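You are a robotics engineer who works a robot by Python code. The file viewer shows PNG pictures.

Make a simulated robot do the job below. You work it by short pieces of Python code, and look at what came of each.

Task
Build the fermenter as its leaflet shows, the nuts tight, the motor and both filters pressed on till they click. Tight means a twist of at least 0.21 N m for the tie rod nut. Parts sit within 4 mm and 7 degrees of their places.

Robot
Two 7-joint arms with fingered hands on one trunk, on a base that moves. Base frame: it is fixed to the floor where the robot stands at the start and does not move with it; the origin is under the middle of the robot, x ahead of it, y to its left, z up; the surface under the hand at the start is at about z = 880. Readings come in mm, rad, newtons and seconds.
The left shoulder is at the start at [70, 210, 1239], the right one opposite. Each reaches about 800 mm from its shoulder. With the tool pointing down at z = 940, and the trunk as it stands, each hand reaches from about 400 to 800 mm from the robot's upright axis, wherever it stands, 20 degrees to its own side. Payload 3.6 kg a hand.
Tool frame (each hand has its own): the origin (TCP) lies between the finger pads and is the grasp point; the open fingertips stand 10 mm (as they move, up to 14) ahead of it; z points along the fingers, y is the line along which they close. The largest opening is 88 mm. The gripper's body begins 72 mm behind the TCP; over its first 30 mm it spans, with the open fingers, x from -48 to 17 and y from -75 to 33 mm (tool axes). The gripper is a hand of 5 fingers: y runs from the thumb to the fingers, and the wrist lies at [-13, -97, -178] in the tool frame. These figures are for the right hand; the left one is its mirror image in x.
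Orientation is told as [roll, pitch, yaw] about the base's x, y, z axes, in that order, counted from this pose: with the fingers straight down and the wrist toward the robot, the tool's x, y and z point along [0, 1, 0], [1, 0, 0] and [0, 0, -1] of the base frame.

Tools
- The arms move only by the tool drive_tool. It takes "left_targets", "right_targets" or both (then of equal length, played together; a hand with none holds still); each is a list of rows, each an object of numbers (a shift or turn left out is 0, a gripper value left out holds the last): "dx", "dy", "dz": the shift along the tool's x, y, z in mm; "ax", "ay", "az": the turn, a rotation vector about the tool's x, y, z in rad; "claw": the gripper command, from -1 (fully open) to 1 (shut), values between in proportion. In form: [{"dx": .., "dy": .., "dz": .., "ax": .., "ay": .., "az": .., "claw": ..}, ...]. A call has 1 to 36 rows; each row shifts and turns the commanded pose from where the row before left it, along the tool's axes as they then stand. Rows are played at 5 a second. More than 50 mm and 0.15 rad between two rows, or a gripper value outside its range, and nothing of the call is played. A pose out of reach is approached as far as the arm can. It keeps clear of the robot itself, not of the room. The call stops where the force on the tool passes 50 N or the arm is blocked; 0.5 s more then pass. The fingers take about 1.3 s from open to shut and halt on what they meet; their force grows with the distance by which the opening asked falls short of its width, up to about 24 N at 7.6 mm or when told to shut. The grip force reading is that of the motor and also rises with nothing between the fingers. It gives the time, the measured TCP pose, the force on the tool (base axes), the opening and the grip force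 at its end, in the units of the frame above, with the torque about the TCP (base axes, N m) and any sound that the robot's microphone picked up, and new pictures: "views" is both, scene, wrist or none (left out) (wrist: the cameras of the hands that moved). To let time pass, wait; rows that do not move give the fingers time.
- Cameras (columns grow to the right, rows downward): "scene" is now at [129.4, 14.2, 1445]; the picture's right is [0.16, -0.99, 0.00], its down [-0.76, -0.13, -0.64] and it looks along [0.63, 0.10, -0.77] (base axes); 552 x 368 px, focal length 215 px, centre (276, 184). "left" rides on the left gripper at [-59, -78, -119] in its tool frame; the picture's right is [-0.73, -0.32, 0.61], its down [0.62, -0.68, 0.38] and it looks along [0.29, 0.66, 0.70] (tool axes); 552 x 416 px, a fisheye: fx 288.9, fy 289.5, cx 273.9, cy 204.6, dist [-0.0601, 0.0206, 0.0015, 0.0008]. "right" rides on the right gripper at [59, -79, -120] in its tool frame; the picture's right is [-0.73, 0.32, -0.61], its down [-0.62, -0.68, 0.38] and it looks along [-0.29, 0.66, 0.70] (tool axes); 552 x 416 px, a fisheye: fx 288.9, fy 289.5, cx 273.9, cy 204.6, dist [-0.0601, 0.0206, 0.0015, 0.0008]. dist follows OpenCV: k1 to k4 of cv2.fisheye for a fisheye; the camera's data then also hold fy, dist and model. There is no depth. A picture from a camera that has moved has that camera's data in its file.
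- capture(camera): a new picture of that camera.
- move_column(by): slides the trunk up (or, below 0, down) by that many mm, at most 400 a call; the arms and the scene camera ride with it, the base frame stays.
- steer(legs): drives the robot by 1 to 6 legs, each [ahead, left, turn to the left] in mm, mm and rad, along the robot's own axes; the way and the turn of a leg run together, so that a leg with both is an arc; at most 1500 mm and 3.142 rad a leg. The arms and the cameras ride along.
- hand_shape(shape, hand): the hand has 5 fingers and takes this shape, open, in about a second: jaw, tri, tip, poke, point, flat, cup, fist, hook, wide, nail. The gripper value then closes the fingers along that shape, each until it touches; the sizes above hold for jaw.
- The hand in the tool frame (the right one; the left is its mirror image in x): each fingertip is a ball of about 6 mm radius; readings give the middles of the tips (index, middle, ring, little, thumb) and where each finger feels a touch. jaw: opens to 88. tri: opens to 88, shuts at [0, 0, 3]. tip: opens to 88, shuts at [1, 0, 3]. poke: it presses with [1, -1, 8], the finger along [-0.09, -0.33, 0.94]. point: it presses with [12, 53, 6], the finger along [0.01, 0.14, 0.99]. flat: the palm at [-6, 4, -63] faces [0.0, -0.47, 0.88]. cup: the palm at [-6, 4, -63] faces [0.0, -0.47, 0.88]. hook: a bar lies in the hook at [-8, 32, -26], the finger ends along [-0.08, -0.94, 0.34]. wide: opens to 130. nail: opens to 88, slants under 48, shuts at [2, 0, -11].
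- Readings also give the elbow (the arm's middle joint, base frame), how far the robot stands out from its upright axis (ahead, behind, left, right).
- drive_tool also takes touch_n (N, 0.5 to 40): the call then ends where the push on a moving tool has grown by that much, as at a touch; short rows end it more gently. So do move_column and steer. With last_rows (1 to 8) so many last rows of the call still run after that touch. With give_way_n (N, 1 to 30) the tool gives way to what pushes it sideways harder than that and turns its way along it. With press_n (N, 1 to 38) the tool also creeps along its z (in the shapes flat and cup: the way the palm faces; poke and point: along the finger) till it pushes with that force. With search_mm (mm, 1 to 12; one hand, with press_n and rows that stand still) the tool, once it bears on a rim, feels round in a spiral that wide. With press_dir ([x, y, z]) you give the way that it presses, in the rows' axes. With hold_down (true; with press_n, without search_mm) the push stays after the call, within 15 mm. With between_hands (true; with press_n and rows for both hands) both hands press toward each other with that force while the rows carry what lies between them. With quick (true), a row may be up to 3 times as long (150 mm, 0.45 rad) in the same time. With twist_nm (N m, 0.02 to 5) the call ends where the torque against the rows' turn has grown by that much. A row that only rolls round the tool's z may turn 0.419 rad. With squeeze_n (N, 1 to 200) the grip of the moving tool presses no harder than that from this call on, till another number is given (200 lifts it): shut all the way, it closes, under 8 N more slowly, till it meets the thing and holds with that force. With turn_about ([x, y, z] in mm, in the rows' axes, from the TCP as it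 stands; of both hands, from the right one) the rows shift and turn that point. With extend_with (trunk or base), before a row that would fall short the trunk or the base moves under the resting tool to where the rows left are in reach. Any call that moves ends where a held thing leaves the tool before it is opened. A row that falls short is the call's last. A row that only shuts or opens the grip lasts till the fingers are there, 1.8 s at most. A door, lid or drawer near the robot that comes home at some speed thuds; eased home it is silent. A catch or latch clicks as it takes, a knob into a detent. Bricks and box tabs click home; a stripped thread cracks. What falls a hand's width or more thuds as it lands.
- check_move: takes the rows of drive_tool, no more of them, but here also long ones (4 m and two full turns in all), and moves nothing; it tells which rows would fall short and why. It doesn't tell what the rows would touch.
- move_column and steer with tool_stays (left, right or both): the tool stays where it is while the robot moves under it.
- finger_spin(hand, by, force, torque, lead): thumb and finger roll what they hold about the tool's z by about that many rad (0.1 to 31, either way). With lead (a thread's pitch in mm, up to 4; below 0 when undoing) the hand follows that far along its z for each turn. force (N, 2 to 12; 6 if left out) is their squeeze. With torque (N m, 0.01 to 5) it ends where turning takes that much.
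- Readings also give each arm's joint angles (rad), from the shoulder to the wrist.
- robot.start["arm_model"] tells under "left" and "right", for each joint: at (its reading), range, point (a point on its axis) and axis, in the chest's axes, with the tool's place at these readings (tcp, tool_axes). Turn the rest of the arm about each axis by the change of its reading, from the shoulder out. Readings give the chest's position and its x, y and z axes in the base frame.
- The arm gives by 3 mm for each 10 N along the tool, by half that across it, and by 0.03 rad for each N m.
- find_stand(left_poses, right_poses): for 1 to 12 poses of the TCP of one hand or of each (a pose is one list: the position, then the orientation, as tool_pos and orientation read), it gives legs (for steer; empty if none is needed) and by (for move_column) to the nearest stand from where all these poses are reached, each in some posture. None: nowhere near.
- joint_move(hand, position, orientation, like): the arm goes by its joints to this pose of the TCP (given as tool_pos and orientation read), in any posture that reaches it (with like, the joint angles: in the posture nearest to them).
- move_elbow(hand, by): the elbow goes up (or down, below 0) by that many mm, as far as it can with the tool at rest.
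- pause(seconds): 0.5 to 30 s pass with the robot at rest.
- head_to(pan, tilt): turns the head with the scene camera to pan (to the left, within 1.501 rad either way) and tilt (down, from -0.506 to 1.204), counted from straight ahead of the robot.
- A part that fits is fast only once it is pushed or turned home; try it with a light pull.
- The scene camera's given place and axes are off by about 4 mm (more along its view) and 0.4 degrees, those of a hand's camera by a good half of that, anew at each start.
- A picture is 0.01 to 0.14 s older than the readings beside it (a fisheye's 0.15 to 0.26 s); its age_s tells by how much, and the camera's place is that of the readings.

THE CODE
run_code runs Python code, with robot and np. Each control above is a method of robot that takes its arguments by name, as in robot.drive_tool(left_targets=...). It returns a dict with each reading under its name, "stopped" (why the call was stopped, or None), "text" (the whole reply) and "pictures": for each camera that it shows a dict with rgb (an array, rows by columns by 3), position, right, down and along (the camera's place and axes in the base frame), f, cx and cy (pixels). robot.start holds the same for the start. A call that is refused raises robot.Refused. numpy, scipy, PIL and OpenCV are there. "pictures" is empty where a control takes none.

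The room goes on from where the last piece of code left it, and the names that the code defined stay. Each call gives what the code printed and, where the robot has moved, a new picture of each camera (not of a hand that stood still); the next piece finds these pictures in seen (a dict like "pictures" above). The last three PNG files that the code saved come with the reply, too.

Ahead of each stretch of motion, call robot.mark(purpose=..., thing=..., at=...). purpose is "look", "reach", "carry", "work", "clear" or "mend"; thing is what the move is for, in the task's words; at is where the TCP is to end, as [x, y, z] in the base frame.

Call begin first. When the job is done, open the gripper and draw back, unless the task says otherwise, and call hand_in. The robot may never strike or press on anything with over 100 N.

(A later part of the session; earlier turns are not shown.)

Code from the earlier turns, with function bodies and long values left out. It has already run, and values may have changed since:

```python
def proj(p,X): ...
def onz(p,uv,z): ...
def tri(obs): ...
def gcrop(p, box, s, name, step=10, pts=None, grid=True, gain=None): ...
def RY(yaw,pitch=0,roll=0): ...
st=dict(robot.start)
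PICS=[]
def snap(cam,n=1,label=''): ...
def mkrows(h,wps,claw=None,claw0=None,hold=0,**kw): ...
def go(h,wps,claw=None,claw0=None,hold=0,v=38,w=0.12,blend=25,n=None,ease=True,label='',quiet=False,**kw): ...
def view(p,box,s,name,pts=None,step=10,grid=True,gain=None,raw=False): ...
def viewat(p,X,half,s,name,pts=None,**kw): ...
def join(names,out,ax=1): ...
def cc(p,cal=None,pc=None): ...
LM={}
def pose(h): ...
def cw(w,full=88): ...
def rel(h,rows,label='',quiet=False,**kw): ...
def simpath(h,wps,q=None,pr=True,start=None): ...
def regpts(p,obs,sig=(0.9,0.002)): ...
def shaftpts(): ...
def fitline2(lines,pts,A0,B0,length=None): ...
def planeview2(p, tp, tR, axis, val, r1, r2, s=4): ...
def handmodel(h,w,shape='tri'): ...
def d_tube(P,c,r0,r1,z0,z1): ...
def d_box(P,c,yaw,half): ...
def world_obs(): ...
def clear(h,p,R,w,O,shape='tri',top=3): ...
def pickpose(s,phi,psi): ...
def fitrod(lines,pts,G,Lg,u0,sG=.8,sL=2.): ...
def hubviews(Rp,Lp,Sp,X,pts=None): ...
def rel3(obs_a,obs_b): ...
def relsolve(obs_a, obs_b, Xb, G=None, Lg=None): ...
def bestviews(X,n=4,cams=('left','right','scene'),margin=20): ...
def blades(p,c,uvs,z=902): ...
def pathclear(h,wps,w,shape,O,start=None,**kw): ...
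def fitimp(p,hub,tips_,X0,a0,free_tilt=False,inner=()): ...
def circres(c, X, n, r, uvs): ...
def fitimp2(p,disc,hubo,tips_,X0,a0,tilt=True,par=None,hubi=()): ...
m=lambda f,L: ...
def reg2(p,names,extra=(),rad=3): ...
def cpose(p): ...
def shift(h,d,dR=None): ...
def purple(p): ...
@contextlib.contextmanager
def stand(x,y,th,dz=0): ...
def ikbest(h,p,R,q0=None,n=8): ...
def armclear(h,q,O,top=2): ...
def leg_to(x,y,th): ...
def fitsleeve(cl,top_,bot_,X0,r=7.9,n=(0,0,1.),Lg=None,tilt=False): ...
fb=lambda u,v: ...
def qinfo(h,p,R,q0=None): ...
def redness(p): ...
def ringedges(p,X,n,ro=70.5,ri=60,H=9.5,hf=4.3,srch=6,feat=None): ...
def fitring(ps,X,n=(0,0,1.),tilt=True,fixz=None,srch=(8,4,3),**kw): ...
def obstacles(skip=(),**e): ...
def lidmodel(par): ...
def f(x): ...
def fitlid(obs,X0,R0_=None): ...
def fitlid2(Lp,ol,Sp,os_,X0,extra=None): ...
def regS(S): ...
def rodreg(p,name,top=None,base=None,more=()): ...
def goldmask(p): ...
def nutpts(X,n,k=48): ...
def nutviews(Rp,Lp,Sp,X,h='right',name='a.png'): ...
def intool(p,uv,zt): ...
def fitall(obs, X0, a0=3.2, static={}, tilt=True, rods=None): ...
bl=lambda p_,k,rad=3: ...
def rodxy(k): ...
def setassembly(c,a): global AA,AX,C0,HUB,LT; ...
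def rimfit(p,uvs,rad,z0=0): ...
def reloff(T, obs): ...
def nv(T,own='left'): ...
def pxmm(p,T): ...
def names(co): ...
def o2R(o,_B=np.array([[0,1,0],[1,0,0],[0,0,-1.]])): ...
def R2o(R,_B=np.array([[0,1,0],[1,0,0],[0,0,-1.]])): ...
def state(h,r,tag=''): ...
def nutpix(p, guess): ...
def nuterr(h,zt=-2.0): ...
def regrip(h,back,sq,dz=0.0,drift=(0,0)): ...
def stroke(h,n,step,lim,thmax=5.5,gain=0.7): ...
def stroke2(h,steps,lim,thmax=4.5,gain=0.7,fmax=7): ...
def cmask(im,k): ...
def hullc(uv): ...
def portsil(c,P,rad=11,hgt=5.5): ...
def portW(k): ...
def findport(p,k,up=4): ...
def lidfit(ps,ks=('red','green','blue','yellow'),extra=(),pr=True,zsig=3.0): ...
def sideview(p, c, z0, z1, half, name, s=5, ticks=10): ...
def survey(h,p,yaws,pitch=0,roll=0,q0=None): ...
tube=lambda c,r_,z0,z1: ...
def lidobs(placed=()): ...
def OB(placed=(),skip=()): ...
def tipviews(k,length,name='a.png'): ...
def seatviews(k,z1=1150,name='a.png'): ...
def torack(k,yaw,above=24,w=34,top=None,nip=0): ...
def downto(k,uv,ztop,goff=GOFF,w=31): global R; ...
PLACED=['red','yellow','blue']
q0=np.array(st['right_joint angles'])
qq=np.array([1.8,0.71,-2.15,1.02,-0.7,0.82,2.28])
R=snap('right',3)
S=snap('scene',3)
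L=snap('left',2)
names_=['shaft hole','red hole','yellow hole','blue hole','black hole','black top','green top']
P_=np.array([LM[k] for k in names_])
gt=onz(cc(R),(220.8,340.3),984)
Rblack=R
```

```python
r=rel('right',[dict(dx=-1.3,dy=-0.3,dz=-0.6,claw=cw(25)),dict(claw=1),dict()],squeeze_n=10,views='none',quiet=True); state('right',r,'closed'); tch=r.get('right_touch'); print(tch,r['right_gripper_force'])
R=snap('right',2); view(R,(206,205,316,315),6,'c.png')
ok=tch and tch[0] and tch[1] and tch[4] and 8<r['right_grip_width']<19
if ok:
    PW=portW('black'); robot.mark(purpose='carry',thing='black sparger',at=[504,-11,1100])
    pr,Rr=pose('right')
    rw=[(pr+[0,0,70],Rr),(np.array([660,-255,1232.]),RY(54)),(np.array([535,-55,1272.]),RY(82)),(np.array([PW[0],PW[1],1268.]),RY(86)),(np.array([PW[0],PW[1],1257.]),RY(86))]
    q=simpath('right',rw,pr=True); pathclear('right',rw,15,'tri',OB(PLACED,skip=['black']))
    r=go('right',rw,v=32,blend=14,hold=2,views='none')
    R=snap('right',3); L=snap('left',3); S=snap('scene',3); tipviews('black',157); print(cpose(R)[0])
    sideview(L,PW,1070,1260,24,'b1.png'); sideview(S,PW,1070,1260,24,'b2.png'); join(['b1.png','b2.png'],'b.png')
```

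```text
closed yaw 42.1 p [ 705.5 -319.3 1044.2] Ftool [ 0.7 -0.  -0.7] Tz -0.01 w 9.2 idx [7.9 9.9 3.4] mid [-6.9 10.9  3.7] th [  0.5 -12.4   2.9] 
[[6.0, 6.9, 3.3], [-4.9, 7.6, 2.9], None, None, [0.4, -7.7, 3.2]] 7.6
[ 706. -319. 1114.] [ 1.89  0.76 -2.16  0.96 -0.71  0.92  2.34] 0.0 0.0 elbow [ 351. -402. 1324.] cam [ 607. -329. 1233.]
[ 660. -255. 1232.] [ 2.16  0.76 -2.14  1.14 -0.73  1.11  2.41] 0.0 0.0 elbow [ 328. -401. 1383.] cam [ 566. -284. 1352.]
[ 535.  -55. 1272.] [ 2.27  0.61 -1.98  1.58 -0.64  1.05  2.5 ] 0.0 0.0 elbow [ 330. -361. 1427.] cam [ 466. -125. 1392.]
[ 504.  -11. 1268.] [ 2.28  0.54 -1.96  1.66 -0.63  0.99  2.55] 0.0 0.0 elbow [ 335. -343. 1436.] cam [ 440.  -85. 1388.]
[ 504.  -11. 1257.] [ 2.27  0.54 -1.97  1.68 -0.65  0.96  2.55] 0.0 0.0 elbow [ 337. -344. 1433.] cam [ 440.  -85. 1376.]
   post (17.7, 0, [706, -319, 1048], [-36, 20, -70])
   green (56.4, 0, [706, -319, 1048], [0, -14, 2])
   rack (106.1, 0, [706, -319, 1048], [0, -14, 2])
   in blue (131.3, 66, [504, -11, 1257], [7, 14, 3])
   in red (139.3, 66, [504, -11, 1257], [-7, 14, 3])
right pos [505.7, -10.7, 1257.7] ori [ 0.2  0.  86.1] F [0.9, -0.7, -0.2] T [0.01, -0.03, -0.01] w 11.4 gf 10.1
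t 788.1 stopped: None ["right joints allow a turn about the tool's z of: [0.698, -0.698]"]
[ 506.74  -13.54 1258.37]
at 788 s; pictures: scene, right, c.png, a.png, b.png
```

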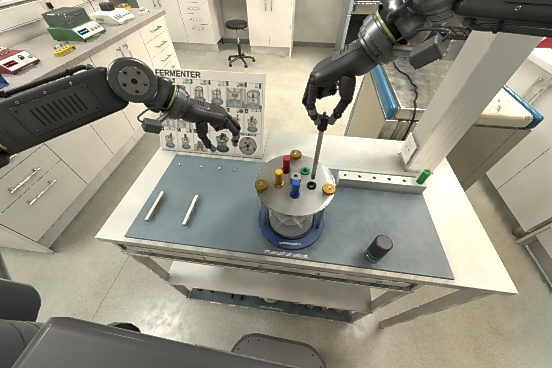

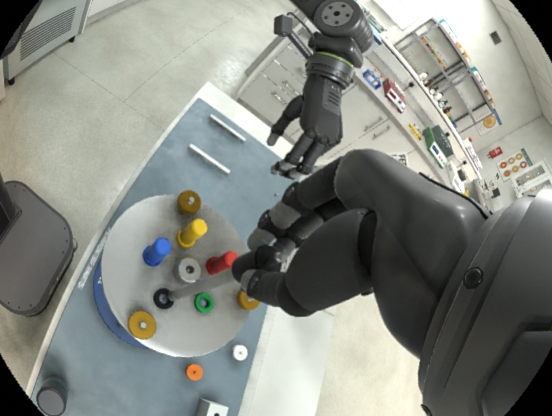

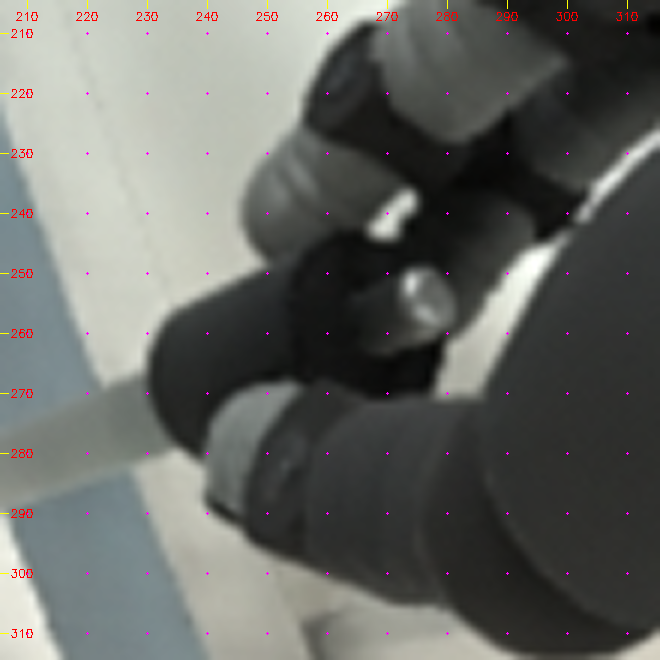

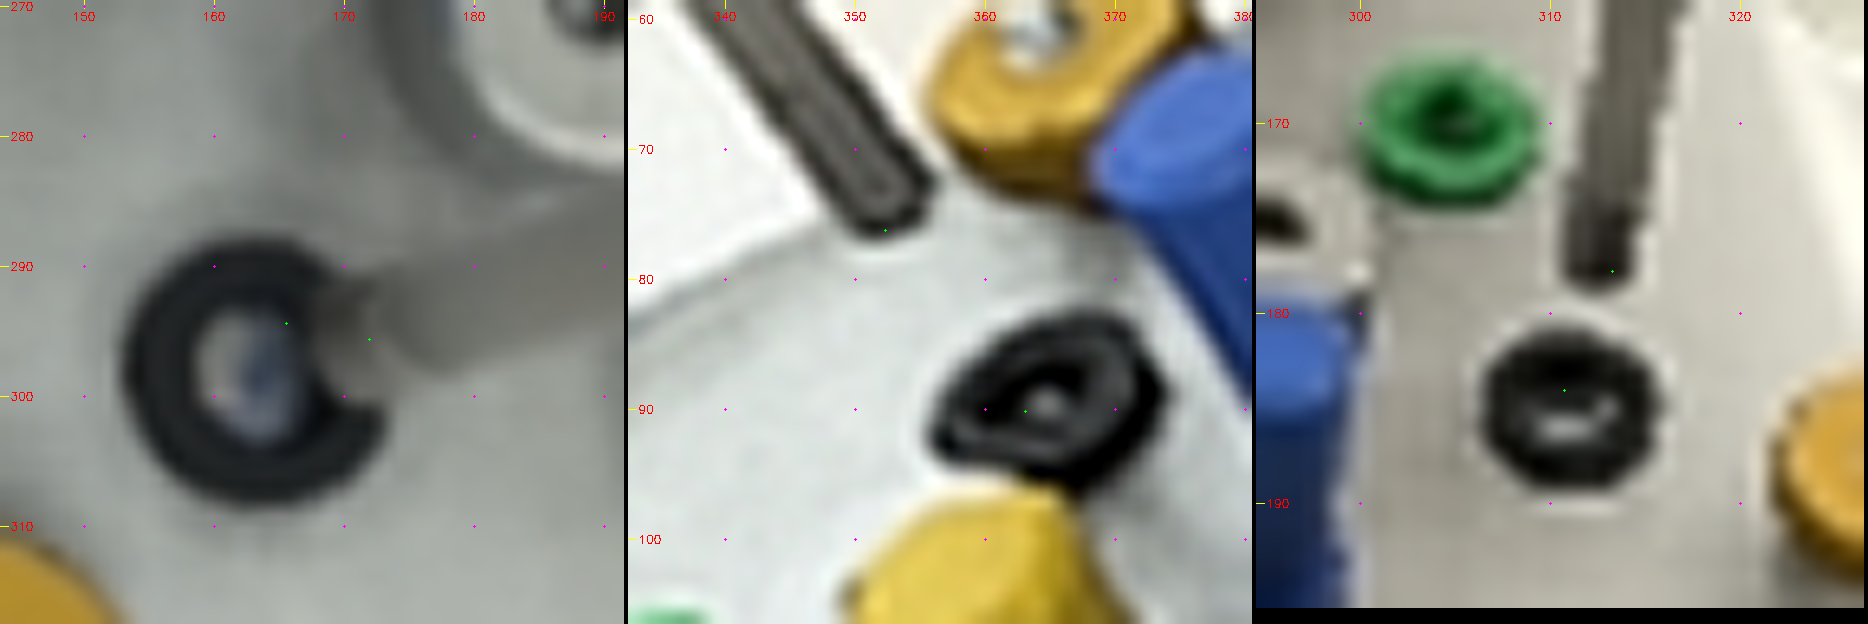

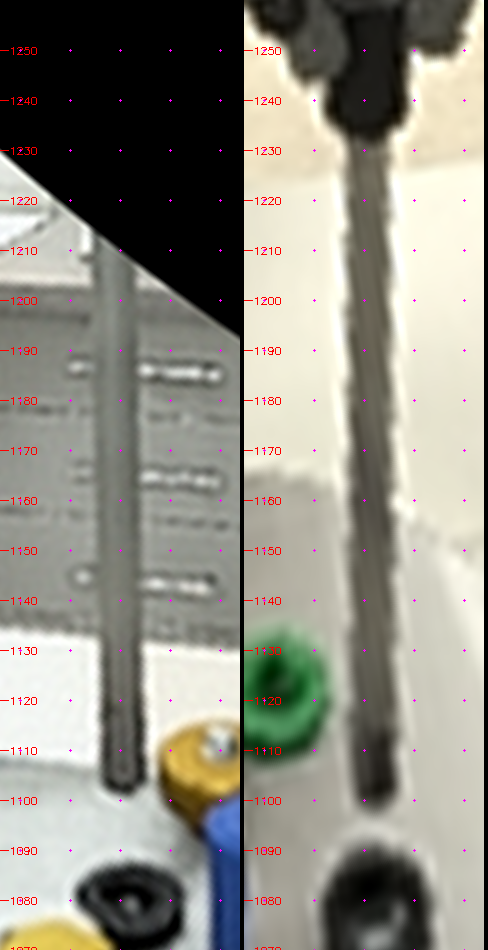

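```python
d=reloff(PW,[(R,(163.5,298.2),(171.2,295.5)),(L,(364.5,88.3),(352.5,73.7)),(S,(311.1,184.2),(312.5,177.6))])
assert np.abs(d[:2]).max()<7
pa=pose('right')[0]
r=go('right',[shift('right',[-d[0],-d[1],-7]),shift('right',[-d[0],-d[1],-30]),shift('right',[-d[0]-1.2,-d[1]-1.0,-(d[2]+135+4)])],v=5,blend=4,ease=False,touch_n=3,views='none')
print(pose('right')[0]-pa, r.get('right_touch'))
R=snap('right',2); L=snap('left',3); S=snap('scene',3); seatviews('black')
```

```text
offset [ 1.16  0.34 23.87] res [ 0.2  0.9  1.8 -0.2 -0.8 -1.7]
right pos [503.6, -11.4, 1101.7] ori [ 0.3  0.  86.1] F [0.3, 0.2, 0.2] T [0.01, 0.0, 0.02] w 9.5 gf 9.7
t 795.4 stopped: stopped in row 33 (right hand): the force on the tool changed by as much as was asked; the commanded pose now lies on the row's line, as far along as the tool got ["right joints allow a turn about the tool's z of: [0.349, -1.222]", "stopped in row 33 (right hand): the force on the tool changed by as much as was asked; the commanded pose now lies on the row's line, as far along as the tool got"]
[  -2.1   -0.7 -156. ] [[6.5, 5.9, 2.8], [-6.0, 6.9, 3.1], None, None, [0.6, -9.3, 3.7]]
at 795 s; pictures: scene, right, a.png
```

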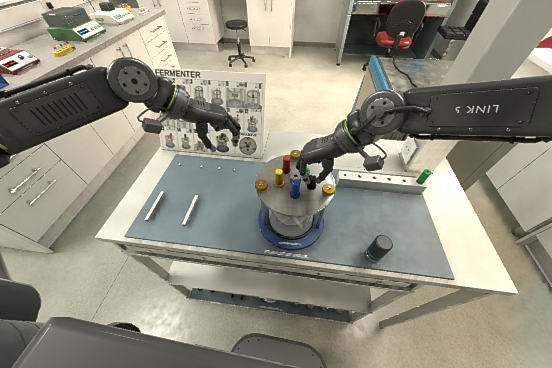

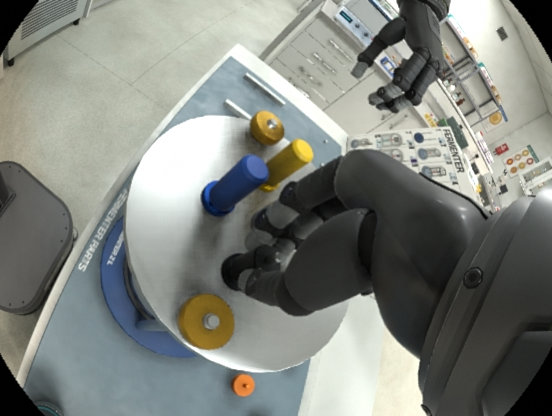

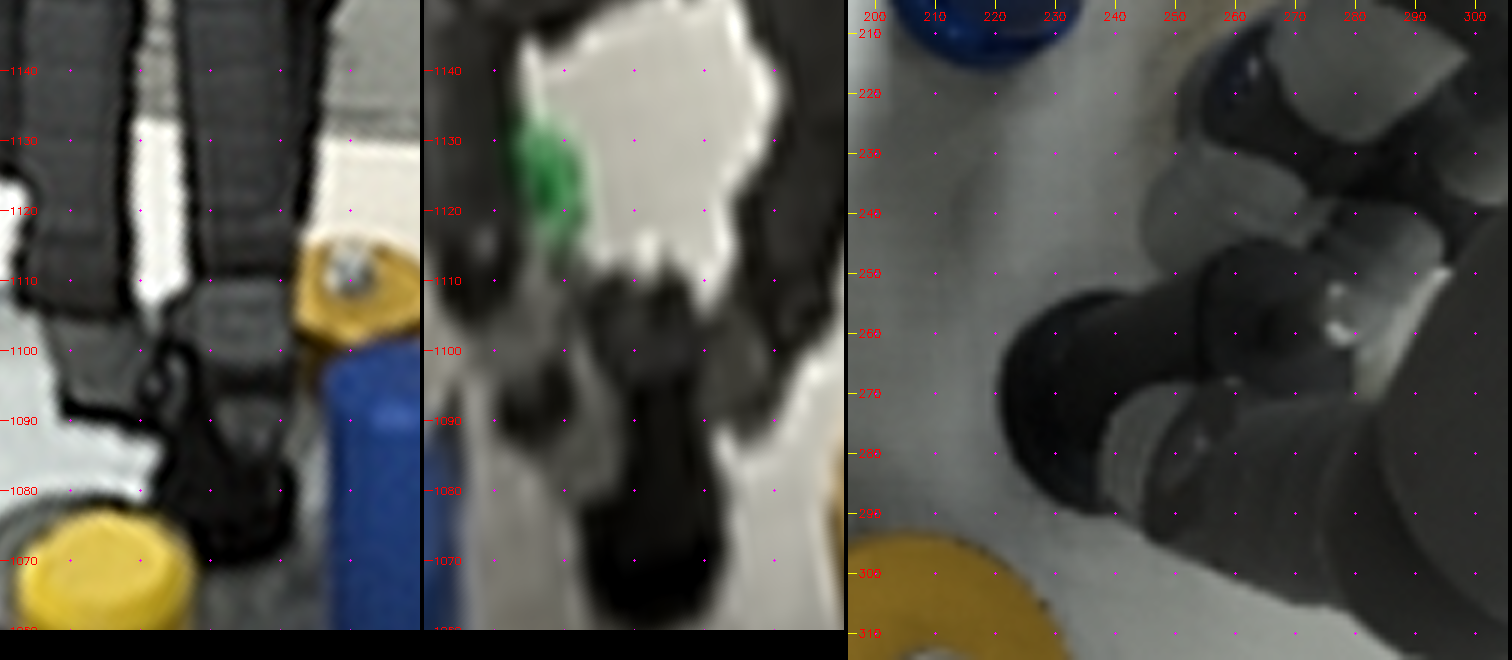

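```python
Rb=R
robot.mark(purpose='clear',thing='black sparger',at=[504,-11,1140])
r=rel('right',[dict(claw=cw(22)),dict()],views='none'); print(r.get('right_touch'))
R=snap('right',3)
def bright(p,box,s,name,g=2.6):
    x0,y0,x1,y1=box; im=np.clip(255*(np.clip(p['f32'][y0:y1,x0:x1],0,255)/255*g)**0.85,0,255).astype(np.uint8); q=dict(cc(p)); rgb=p['rgb'].copy(); rgb[y0:y1,x0:x1]=im; q['rgb']=rgb; gcrop(q,box,s,name,10,None,True,None)
bright(Rb,(210,225,300,305),9,'a1.png'); bright(R,(210,225,300,305),9,'a2.png'); join(['a1.png','a2.png'],'a.png')
```

```text
right pos [503.6, -11.4, 1101.7] ori [ 0.2  0.  86.1] F [-0.4, -0.3, 0.3] T [0.0, -0.03, 0.0] w 20.2 gf 0.0
t 797.1 stopped: None ["right joints allow a turn about the tool's z of: [0.349, -1.222]"]
None
at 797 s; pictures: scene, right, a.png
```

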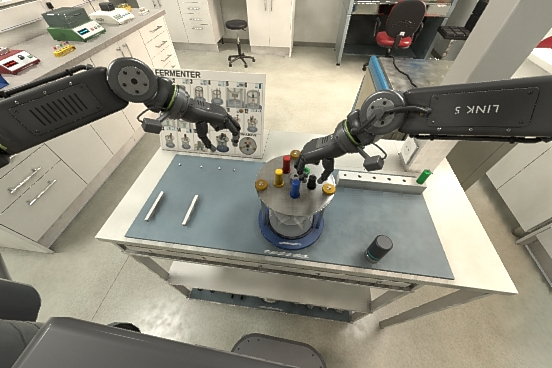

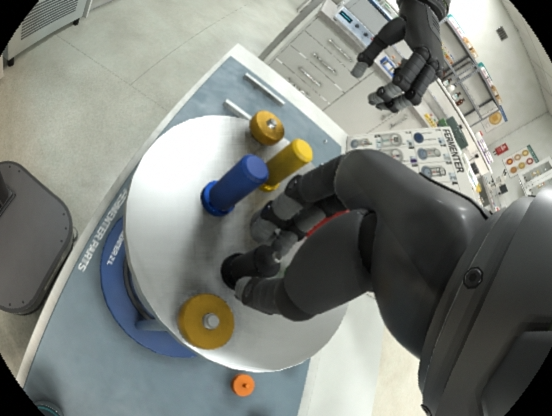

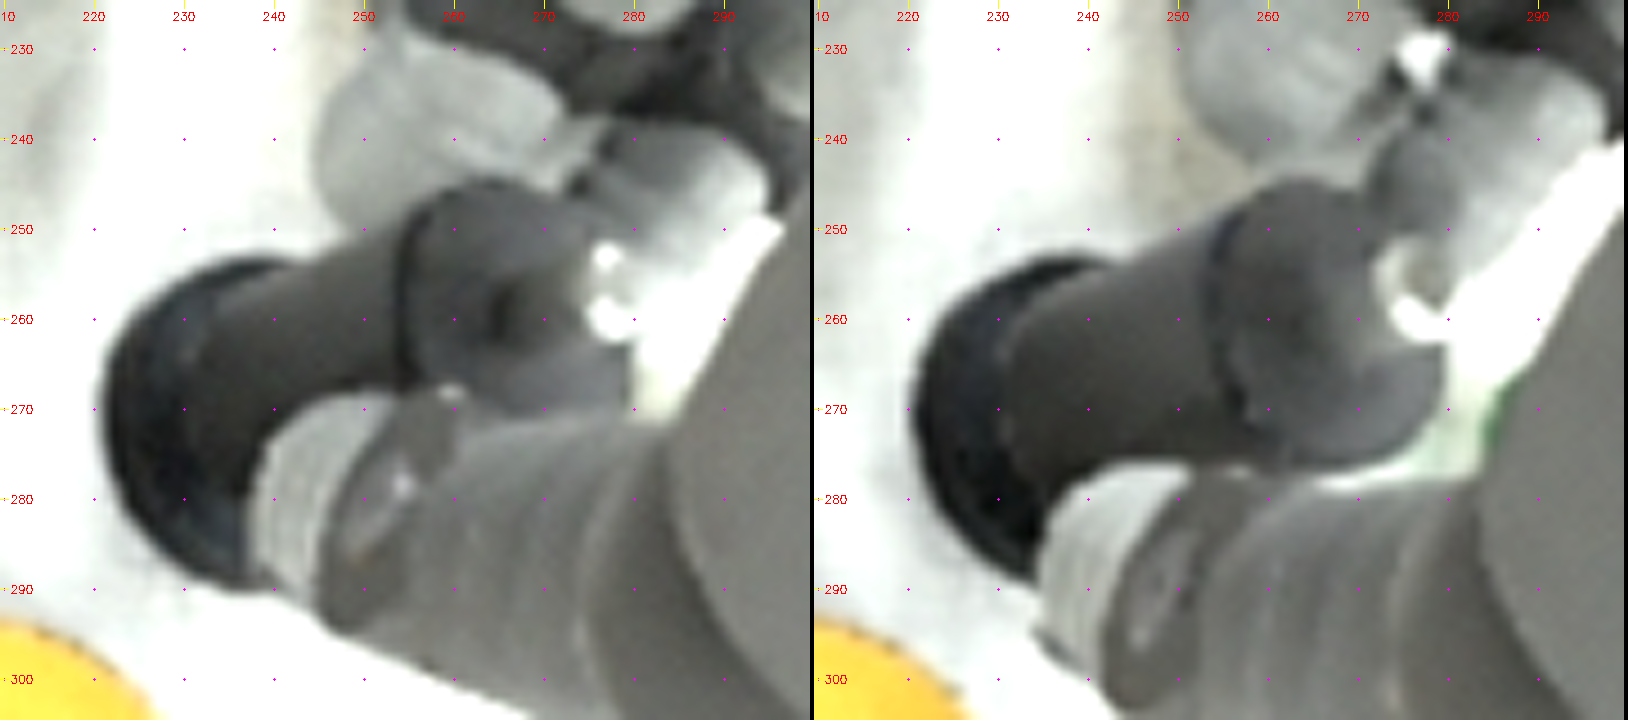

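```python
PLACED=['red','yellow','blue','black']; last='black sparger'
print(onz(cc(Rblack),(274,376.5),885),onz(cc(Rblack),(249,319),885),onz(cc(Rblack),(340,378),885))
LM['green top']=np.array([706.1,-366.6,992.5])
for y in (20,28,35,42,48):
    p_=np.array([706.1,-366.6,976]); q,s_=qinfo('right',p_,RY(y),qq); print(y,clear('right',p_,RY(y),34,OB(PLACED,skip=['green'])),s_,armclear('right',q,OB(PLACED)))
c=cc(Rblack); box=np.array([[765,-355,885],[765,-445,885],[765,-355,1100],[765,-445,1100],[855,-355,885]]); 
view(Rblack,(180,250,480,416),4,'a.png',box,step=20)
viewat(S,np.array([770,-380,1000]),60,8,'b.png',box)
```

```text
[ 807.11 -460.29  885.  ] [ 802.65 -372.61  885.  ] [ 923.09 -530.    885.  ]
20 [(6.1, 'post', [-7, 42, -29]), (34.1, 'rack', [0, -23, 2]), (207.2, 'motor', [66, -85, -129])] [ 1.71  0.77 -2.34  0.99 -0.71  0.49  2.6 ] err 0.0 margin 0.23 j3 [(98.0, 'post'), (136.1, 'green')]
28 [(8.2, 'post', [-7, 42, -29]), (34.0, 'rack', [0, -23, 2]), (212.6, 'motor', [66, -85, -129])] [ 1.62  0.78 -2.19  0.89 -0.67  0.62  2.36] err 0.0 margin 0.37 j3 [(91.6, 'post'), (136.1, 'green')]
35 [(7.9, 'post', [-36, 20, -70]), (34.0, 'rack', [0, -23, 2]), (219.2, 'motor', [66, -85, -129])] [ 1.56  0.75 -2.1   0.78 -0.62  0.74  2.17] err 0.0 margin 0.47 j3 [(84.7, 'post'), (136.1, 'green')]
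42 [(5.7, 'post', [-36, 20, -70]), (34.0, 'rack', [0, -23, 2]), (227.2, 'motor', [66, -85, -129])] [ 1.51  0.71 -2.03  0.64 -0.57  0.88  1.99] err 0.0 margin 0.54 j6 [(76.6, 'post'), (136.1, 'green')]
48 [(4.3, 'post', [-36, 20, -70]), (34.0, 'rack', [0, -23, 2]), (235.1, 'motor', [66, -85, -129])] [ 1.46  0.63 -1.98  0.45 -0.53  1.03  1.84] err 0.0 margin 0.39 j6 [(68.9, 'post'), (136.1, 'green')]
at 797 s; pictures: a.png, b.png
```

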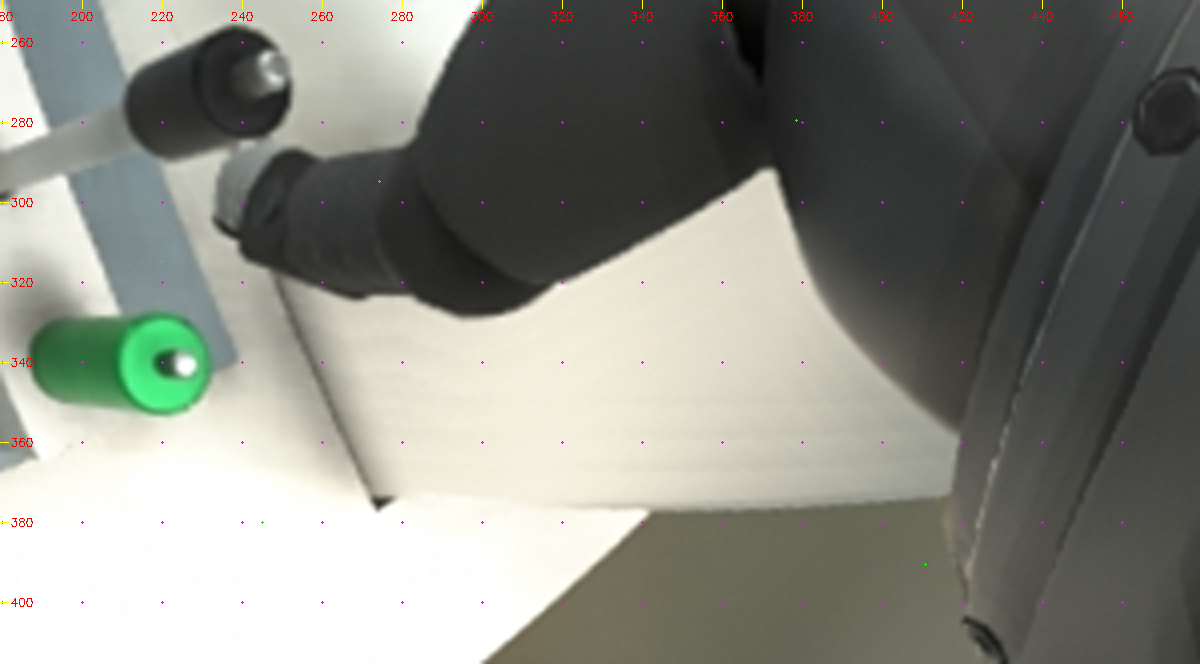

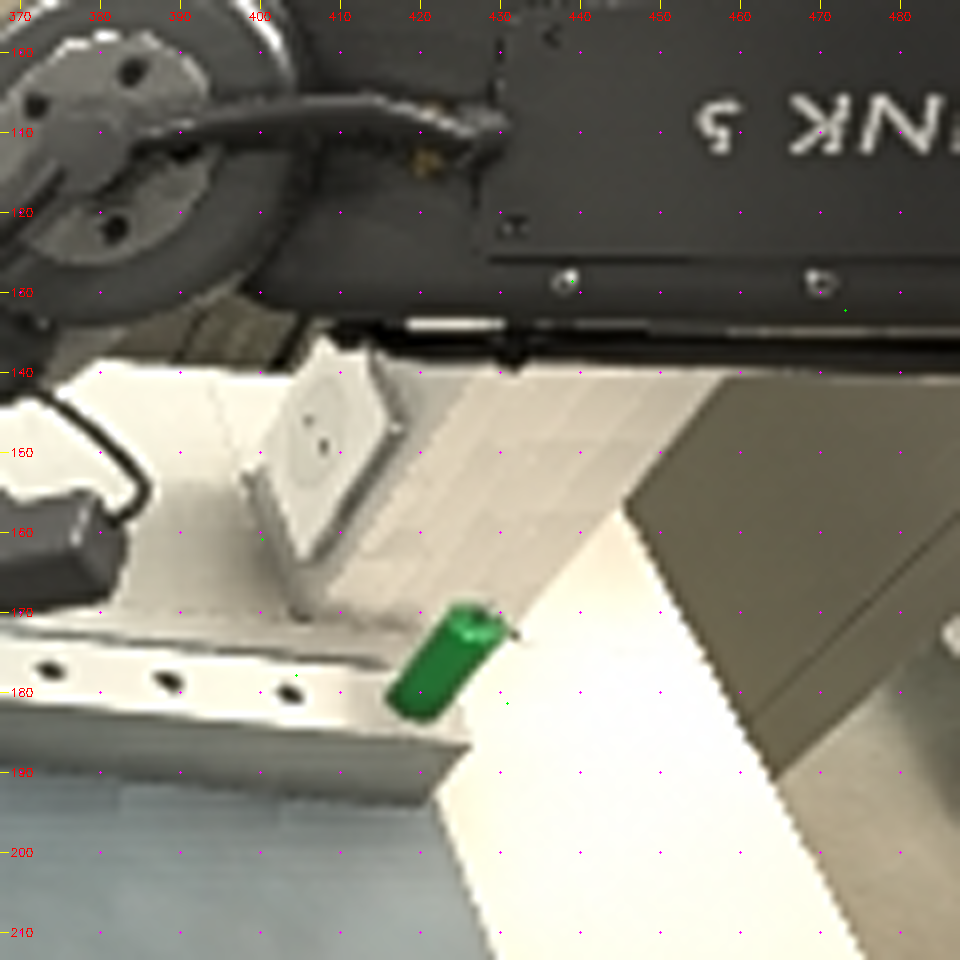

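```python
_OB=OB
def OB(placed=(),skip=()):
    O=_OB(placed,skip); O['post']=lambda P:d_box(P,[849,-412,1200],3.3,[47,50,400]); return O
pr,Rr=pose('right'); T_=LM['green top']
robot.mark(purpose='reach',thing='green condenser',at=[706,-367,976])
rw=[(pr+[0,0,40],Rr),(np.array([600,-150,1140.]),RY(62)),(np.array([T_[0]-8,T_[1]+10,1050.]),RY(36)),(np.array([T_[0],T_[1],1010.]),RY(35))]
pathclear('right',rw,24,'tri',OB(PLACED)); q=simpath('right',rw,pr=False); print(q.round(2))
rows=mkrows('right',rw,hold=1,blend=20)
for i,row in enumerate(rows[:-1]): row['claw']=cw(22+ (35-22)*min(1,max(0,(i-3)/5)))
r=rel('right',rows,views='none')
R=snap('right',3); S=snap('scene',3); L=snap('left',2)
names_=['shaft hole','red hole','yellow hole','blue hole','black hole','green top']
P_=np.array([LM[k] for k in names_]); print(proj(cc(R),P_).round(1))
view(R,(100,60,220,250),5,'a1.png',P_); view(R,(160,210,290,340),7,'a2.png',P_); join(['a1.png','a2.png'],'a.png')
sideview(L,portW('black'),1060,1150,40,'b1.png',s=6); sideview(S,portW('black'),1060,1150,40,'b2.png',s=6); join(['b1.png','b2.png'],'b.png')
```

```text
in black (4.5, 0, [504, -11, 1106], [0, -18, 2])
   lidhub (7.2, 0, [504, -11, 1106], [-7, 21, 0])
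   nut right (7.4, 0, [504, -11, 1106], [0, -18, 2])
   nip black (10.3, 0, [504, -11, 1106], [0, -18, 2])
   in blue (11.0, 1, [504, -11, 1112], [8, 30, -10])
[ 1.67  0.78 -2.16  0.84 -0.62  0.76  2.23]
right pos [705.0, -367.6, 1009.8] ori [-0.1 -0.1 34.7] F [-0.1, 0.4, 0.2] T [0.01, -0.01, 0.0] w 32.7 gf 0.1
t 801.5 stopped: None ["right joints allow a turn about the tool's z of: [0.349, -0.175]"]
[[119.8  53.3]
 [128.2  84.7]
 [139.4 123.2]
 [156.8 170.6]
 [179.7 225.2]
 [248.1 266.2]]
at 801 s; pictures: scene, right, a.png, b.png
```

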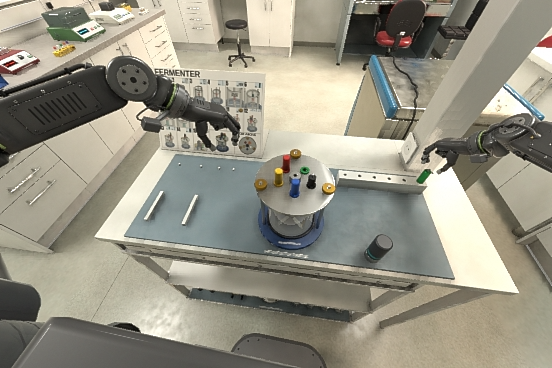

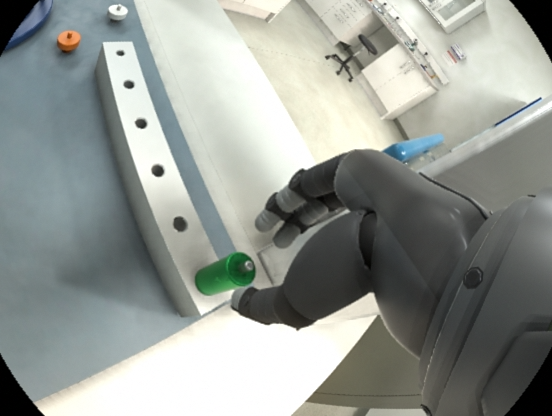

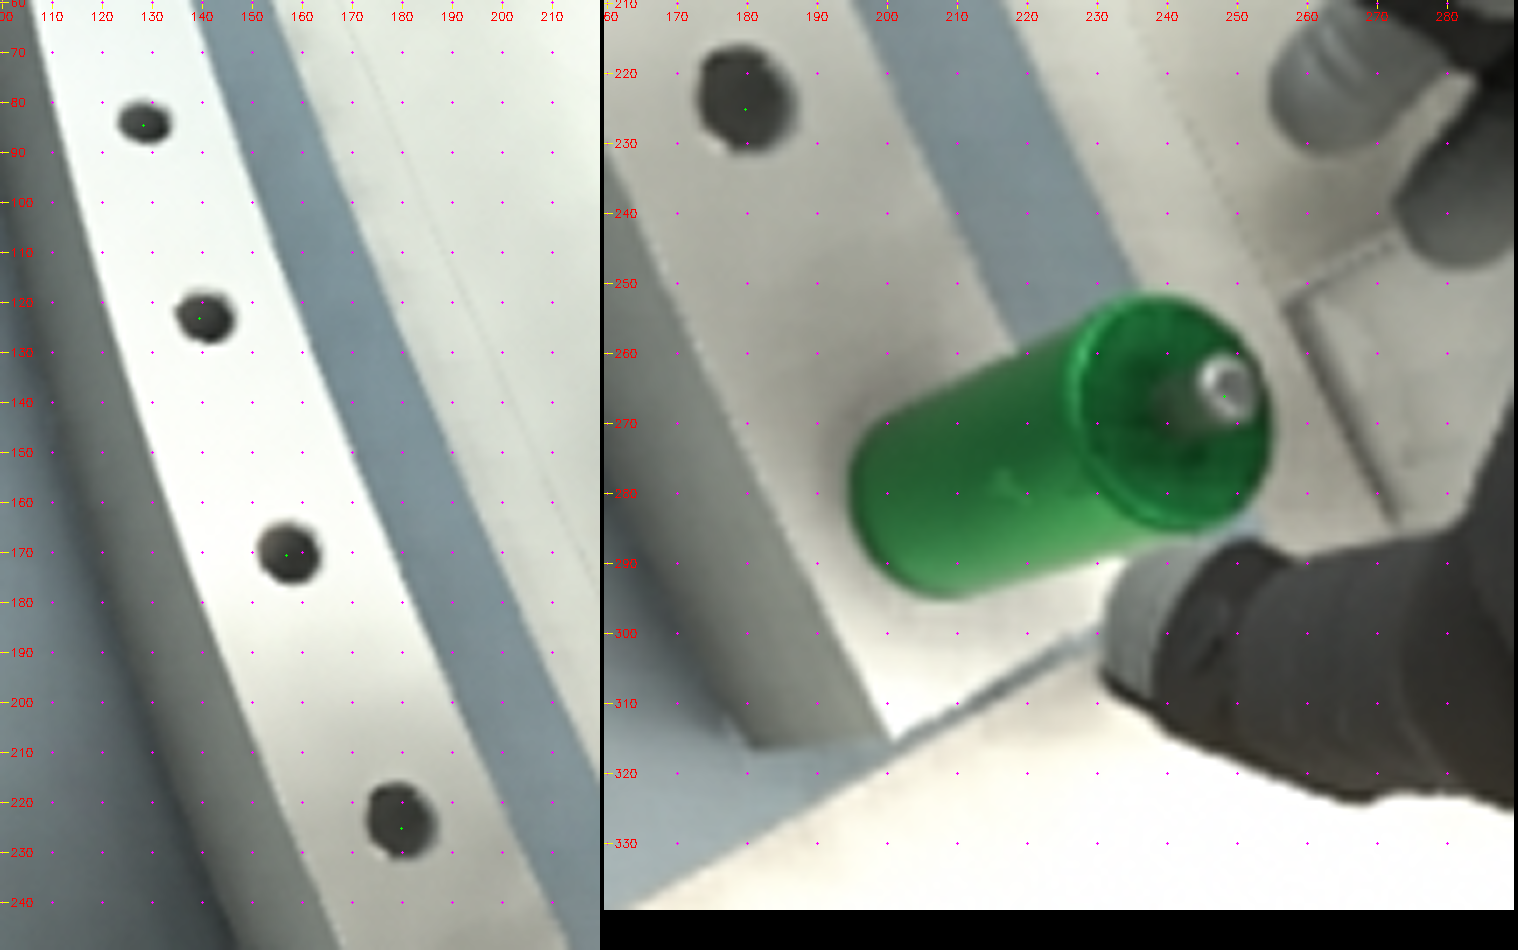

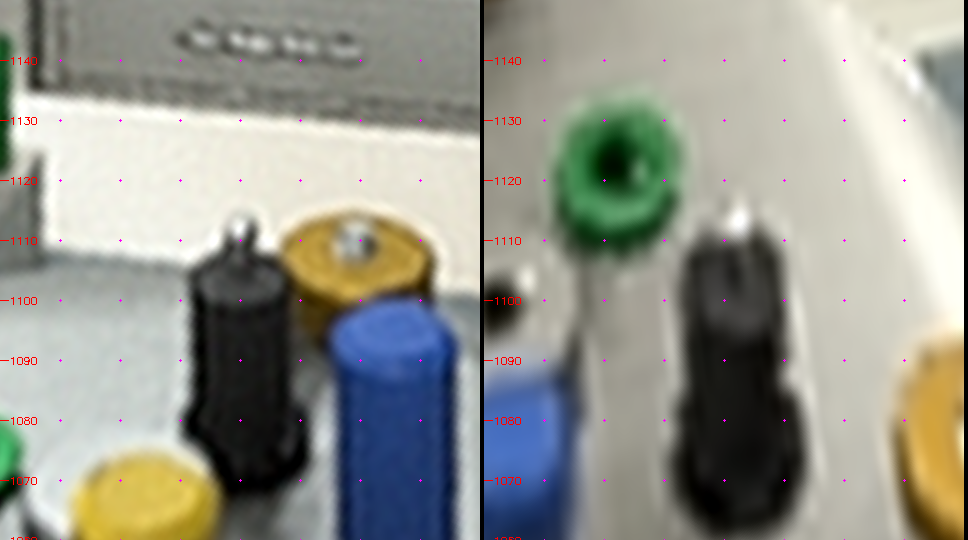

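```python
regpts(R,[(LM['red hole'],(128.6,84)),(LM['yellow hole'],(140.6,123)),(LM['blue hole'],(157.4,170.1)),(LM['black hole'],(180,223.7)),(LM['green top'],(248.7,265))],sig=(2.0,0.002))
downto('green',(240.7,268.6),984.0,np.array([0.8,-0.2,-8.0]),w=33)
```

```text
reg right [-0.26  0.58 -0.62] [-0.01 -0.   -0.01] res [ 0.2  0.3 -0.6 -0.3 -0.  -0.2  0.3  0.6 -0.1 -0.1]
[ 703.88 -367.63 1009.47] [ 705.62 -366.87  984.  ] [  2.34   0.2  -33.47]
right pos [707.4, -366.1, 977.9] ori [ 0.1 -0.1 34.7] F [0.8, 0.3, -0.1] T [0.0, 0.01, 0.01] w 32.1 gf 0.0
t 802.8 stopped: None ["right joints allow a turn about the tool's z of: [0.349, -0.175]"]
[ 706.43 -368.    978.31] [[271.3  256.87]]
at 803 s; pictures: scene, right, a.png
```

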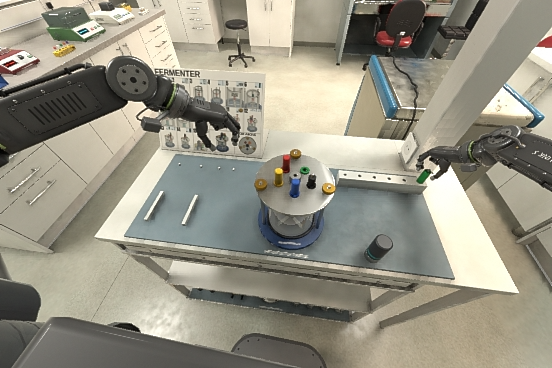

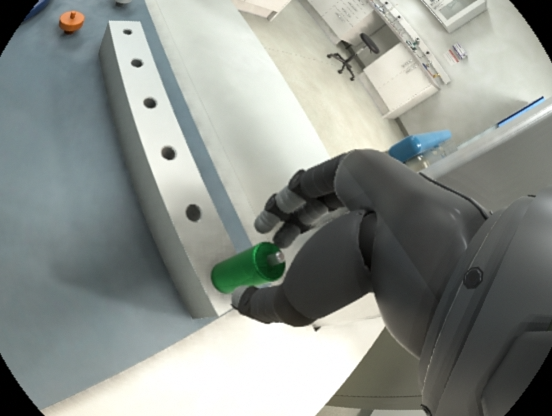

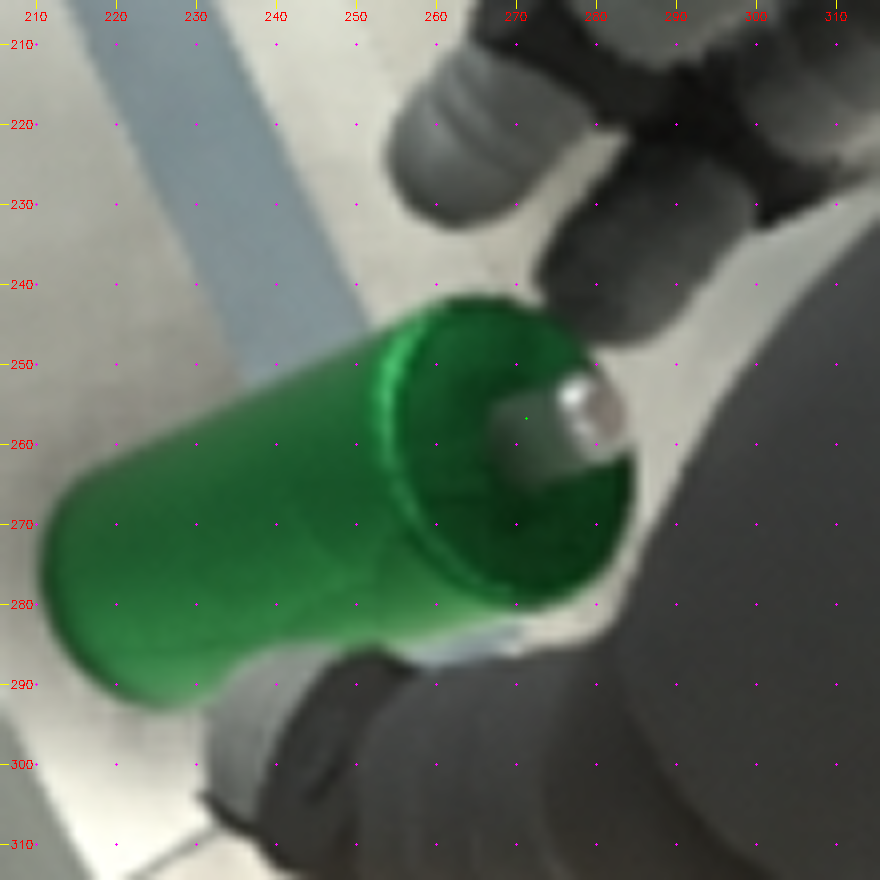

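```python
r=rel('right',[dict(dx=-1.1,dy=-0.4,dz=0.8,claw=cw(28)),dict(claw=1),dict()],squeeze_n=10,views='none',quiet=True); state('right',r,'closed'); tch=r.get('right_touch'); print(tch,r['right_gripper_force'])
R=snap('right',2); view(R,(206,205,316,315),6,'c.png')
ok=tch and tch[0] and tch[1] and tch[4] and 10<r['right_grip_width']<21
if ok:
    PW=portW('green'); robot.mark(purpose='carry',thing='green condenser',at=[548,9,1124])
    pr,Rr=pose('right')
    rw=[(pr+[0,0,66],Rr),(np.array([660,-270,1160.]),RY(50)),(np.array([562,-25,1200.]),RY(82)),(np.array([PW[0],PW[1],1195.]),RY(86)),(np.array([PW[0],PW[1],1182.]),RY(86))]
    q=simpath('right',rw,pr=False); pathclear('right',rw,18,'tri',OB(PLACED,skip=['green']))
    r=go('right',rw,v=32,blend=14,hold=2,views='none')
    R=snap('right',3); L=snap('left',3); S=snap('scene',3); tipviews('green',75); print(cpose(R)[0])
    sideview(L,PW,1070,1210,24,'b1.png'); sideview(S,PW,1070,1210,24,'b2.png'); join(['b1.png','b2.png'],'b.png')
```

```text
closed yaw 34.7 p [ 707.4 -368.3  976.2] Ftool [0.7 0.6 0.4] Tz 0.02 w 14.2 idx [ 8.1 13.2  3.9] mid [-7.7 14.   3.1] th [  0.1 -15.7   3.8] 
[[5.1, 9.8, 3.5], [-5.7, 10.2, 2.7], None, None, [-0.6, -9.7, 3.3]] 8.4
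   rack (38.2, 0, [707, -368, 980], [0, -15, 2])
   post (43.0, 0, [707, -368, 980], [-36, 20, -70])
   in red (58.5, 69, [548, 9, 1182], [7, 15, 2])
   nip black (74.0, 69, [548, 9, 1182], [0, -15, 2])
   in yellow (74.7, 69, [548, 9, 1182], [7, 15, 2])
right pos [548.5, 8.4, 1179.7] ori [ 0.   0.1 85.9] F [-0.5, 0.7, 0.0] T [0.01, 0.02, 0.01] w 14.7 gf 9.2
t 809.9 stopped: None ["right joints allow a turn about the tool's z of: [0.524, -0.698]"]
[ 548.7     6.75 1182.87]
at 810 s; pictures: scene, right, c.png, a.png, b.png
```

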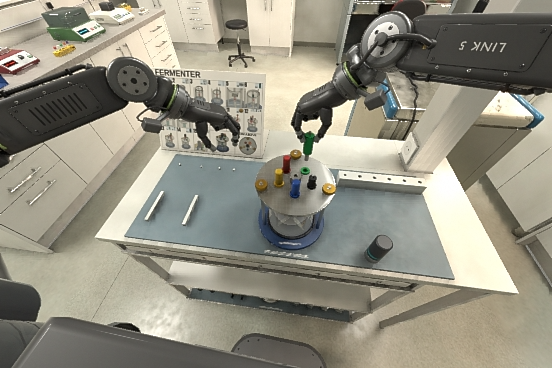

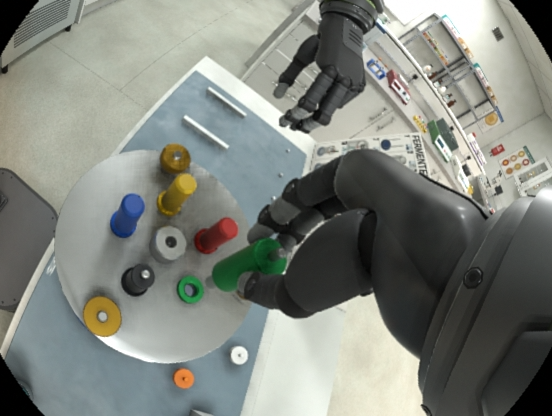

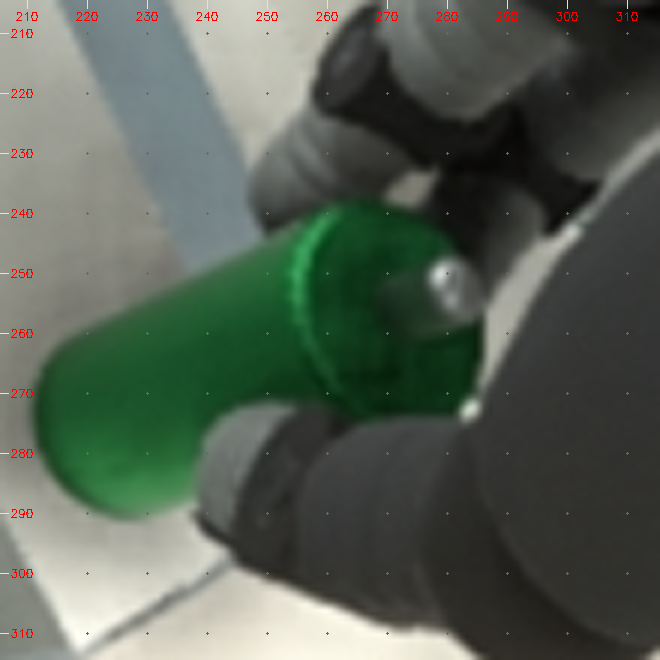

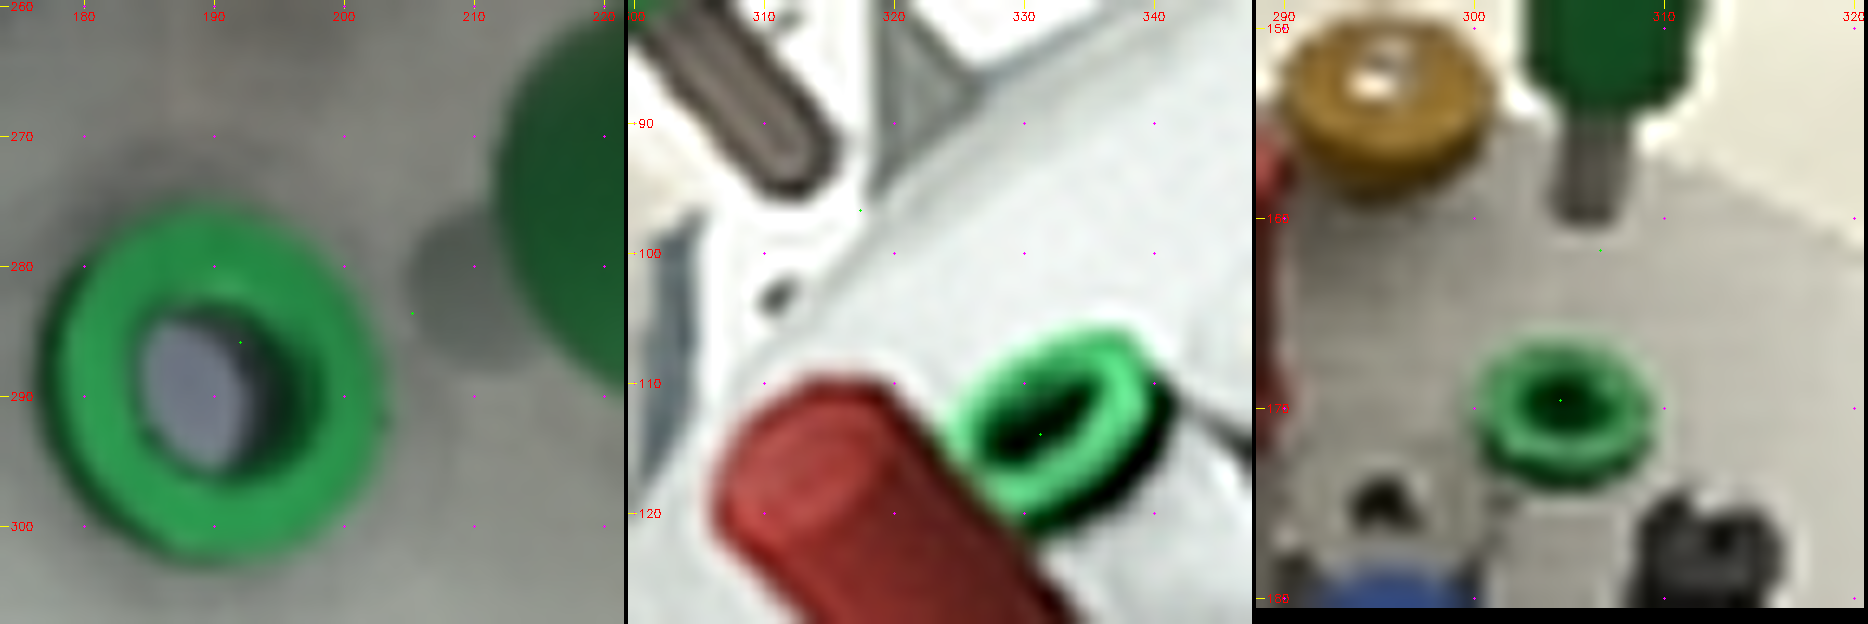

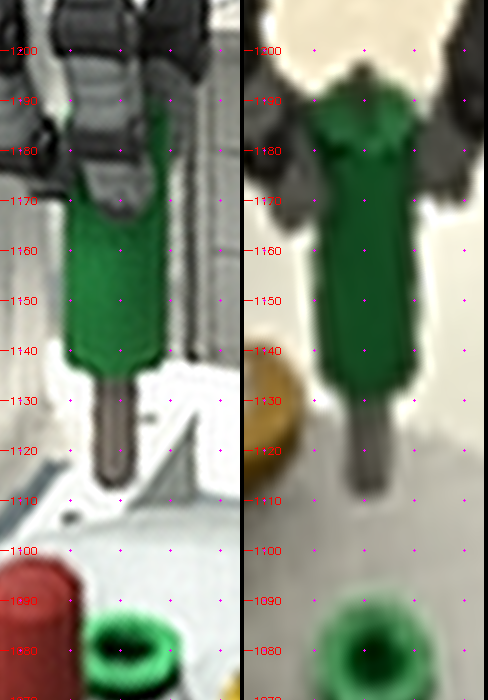

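```python
d=reloff(PW,[(R,(190.9,289.7),(210.5,281.8)),(L,(331.3,112.6),(312.2,92.9)),(S,(304.8,169.5),(305.9,159.4))])
assert np.abs(d[:2]).max()<7
pa=pose('right')[0]
r=go('right',[shift('right',[-d[0],-d[1],-12]),shift('right',[-d[0],-d[1],-(d[2]+24+4)])],v=5,blend=4,ease=False,touch_n=3,views='none')
print(pose('right')[0]-pa, r.get('right_touch'))
R=snap('right',2); L=snap('left',3); S=snap('scene',3); seatviews('green')
```

```text
offset [ 1.23  1.49 34.83] res [ 0.5  0.5  1.9 -0.2 -0.6 -1.6]
right pos [546.3, 6.6, 1122.8] ori [ 0.   0.1 85.9] F [0.5, -0.4, 0.8] T [-0.01, 0.0, 0.0] w 13.3 gf 8.5
t 813.2 stopped: stopped in row 13 (right hand): the force on the tool changed by as much as was asked; the commanded pose now lies on the row's line, as far along as the tool got ["right joints allow a turn about the tool's z of: [0.524, -0.873]", "stopped in row 13 (right hand): the force on the tool changed by as much as was asked; the commanded pose now lies on the row's line, as far along as the tool got"]
[ -2.2  -1.8 -56.9] [[6.3, 9.4, 3.6], [-6.1, 8.4, 2.9], None, None, [1.1, -10.3, 3.4]]
at 813 s; pictures: scene, right, a.png
```

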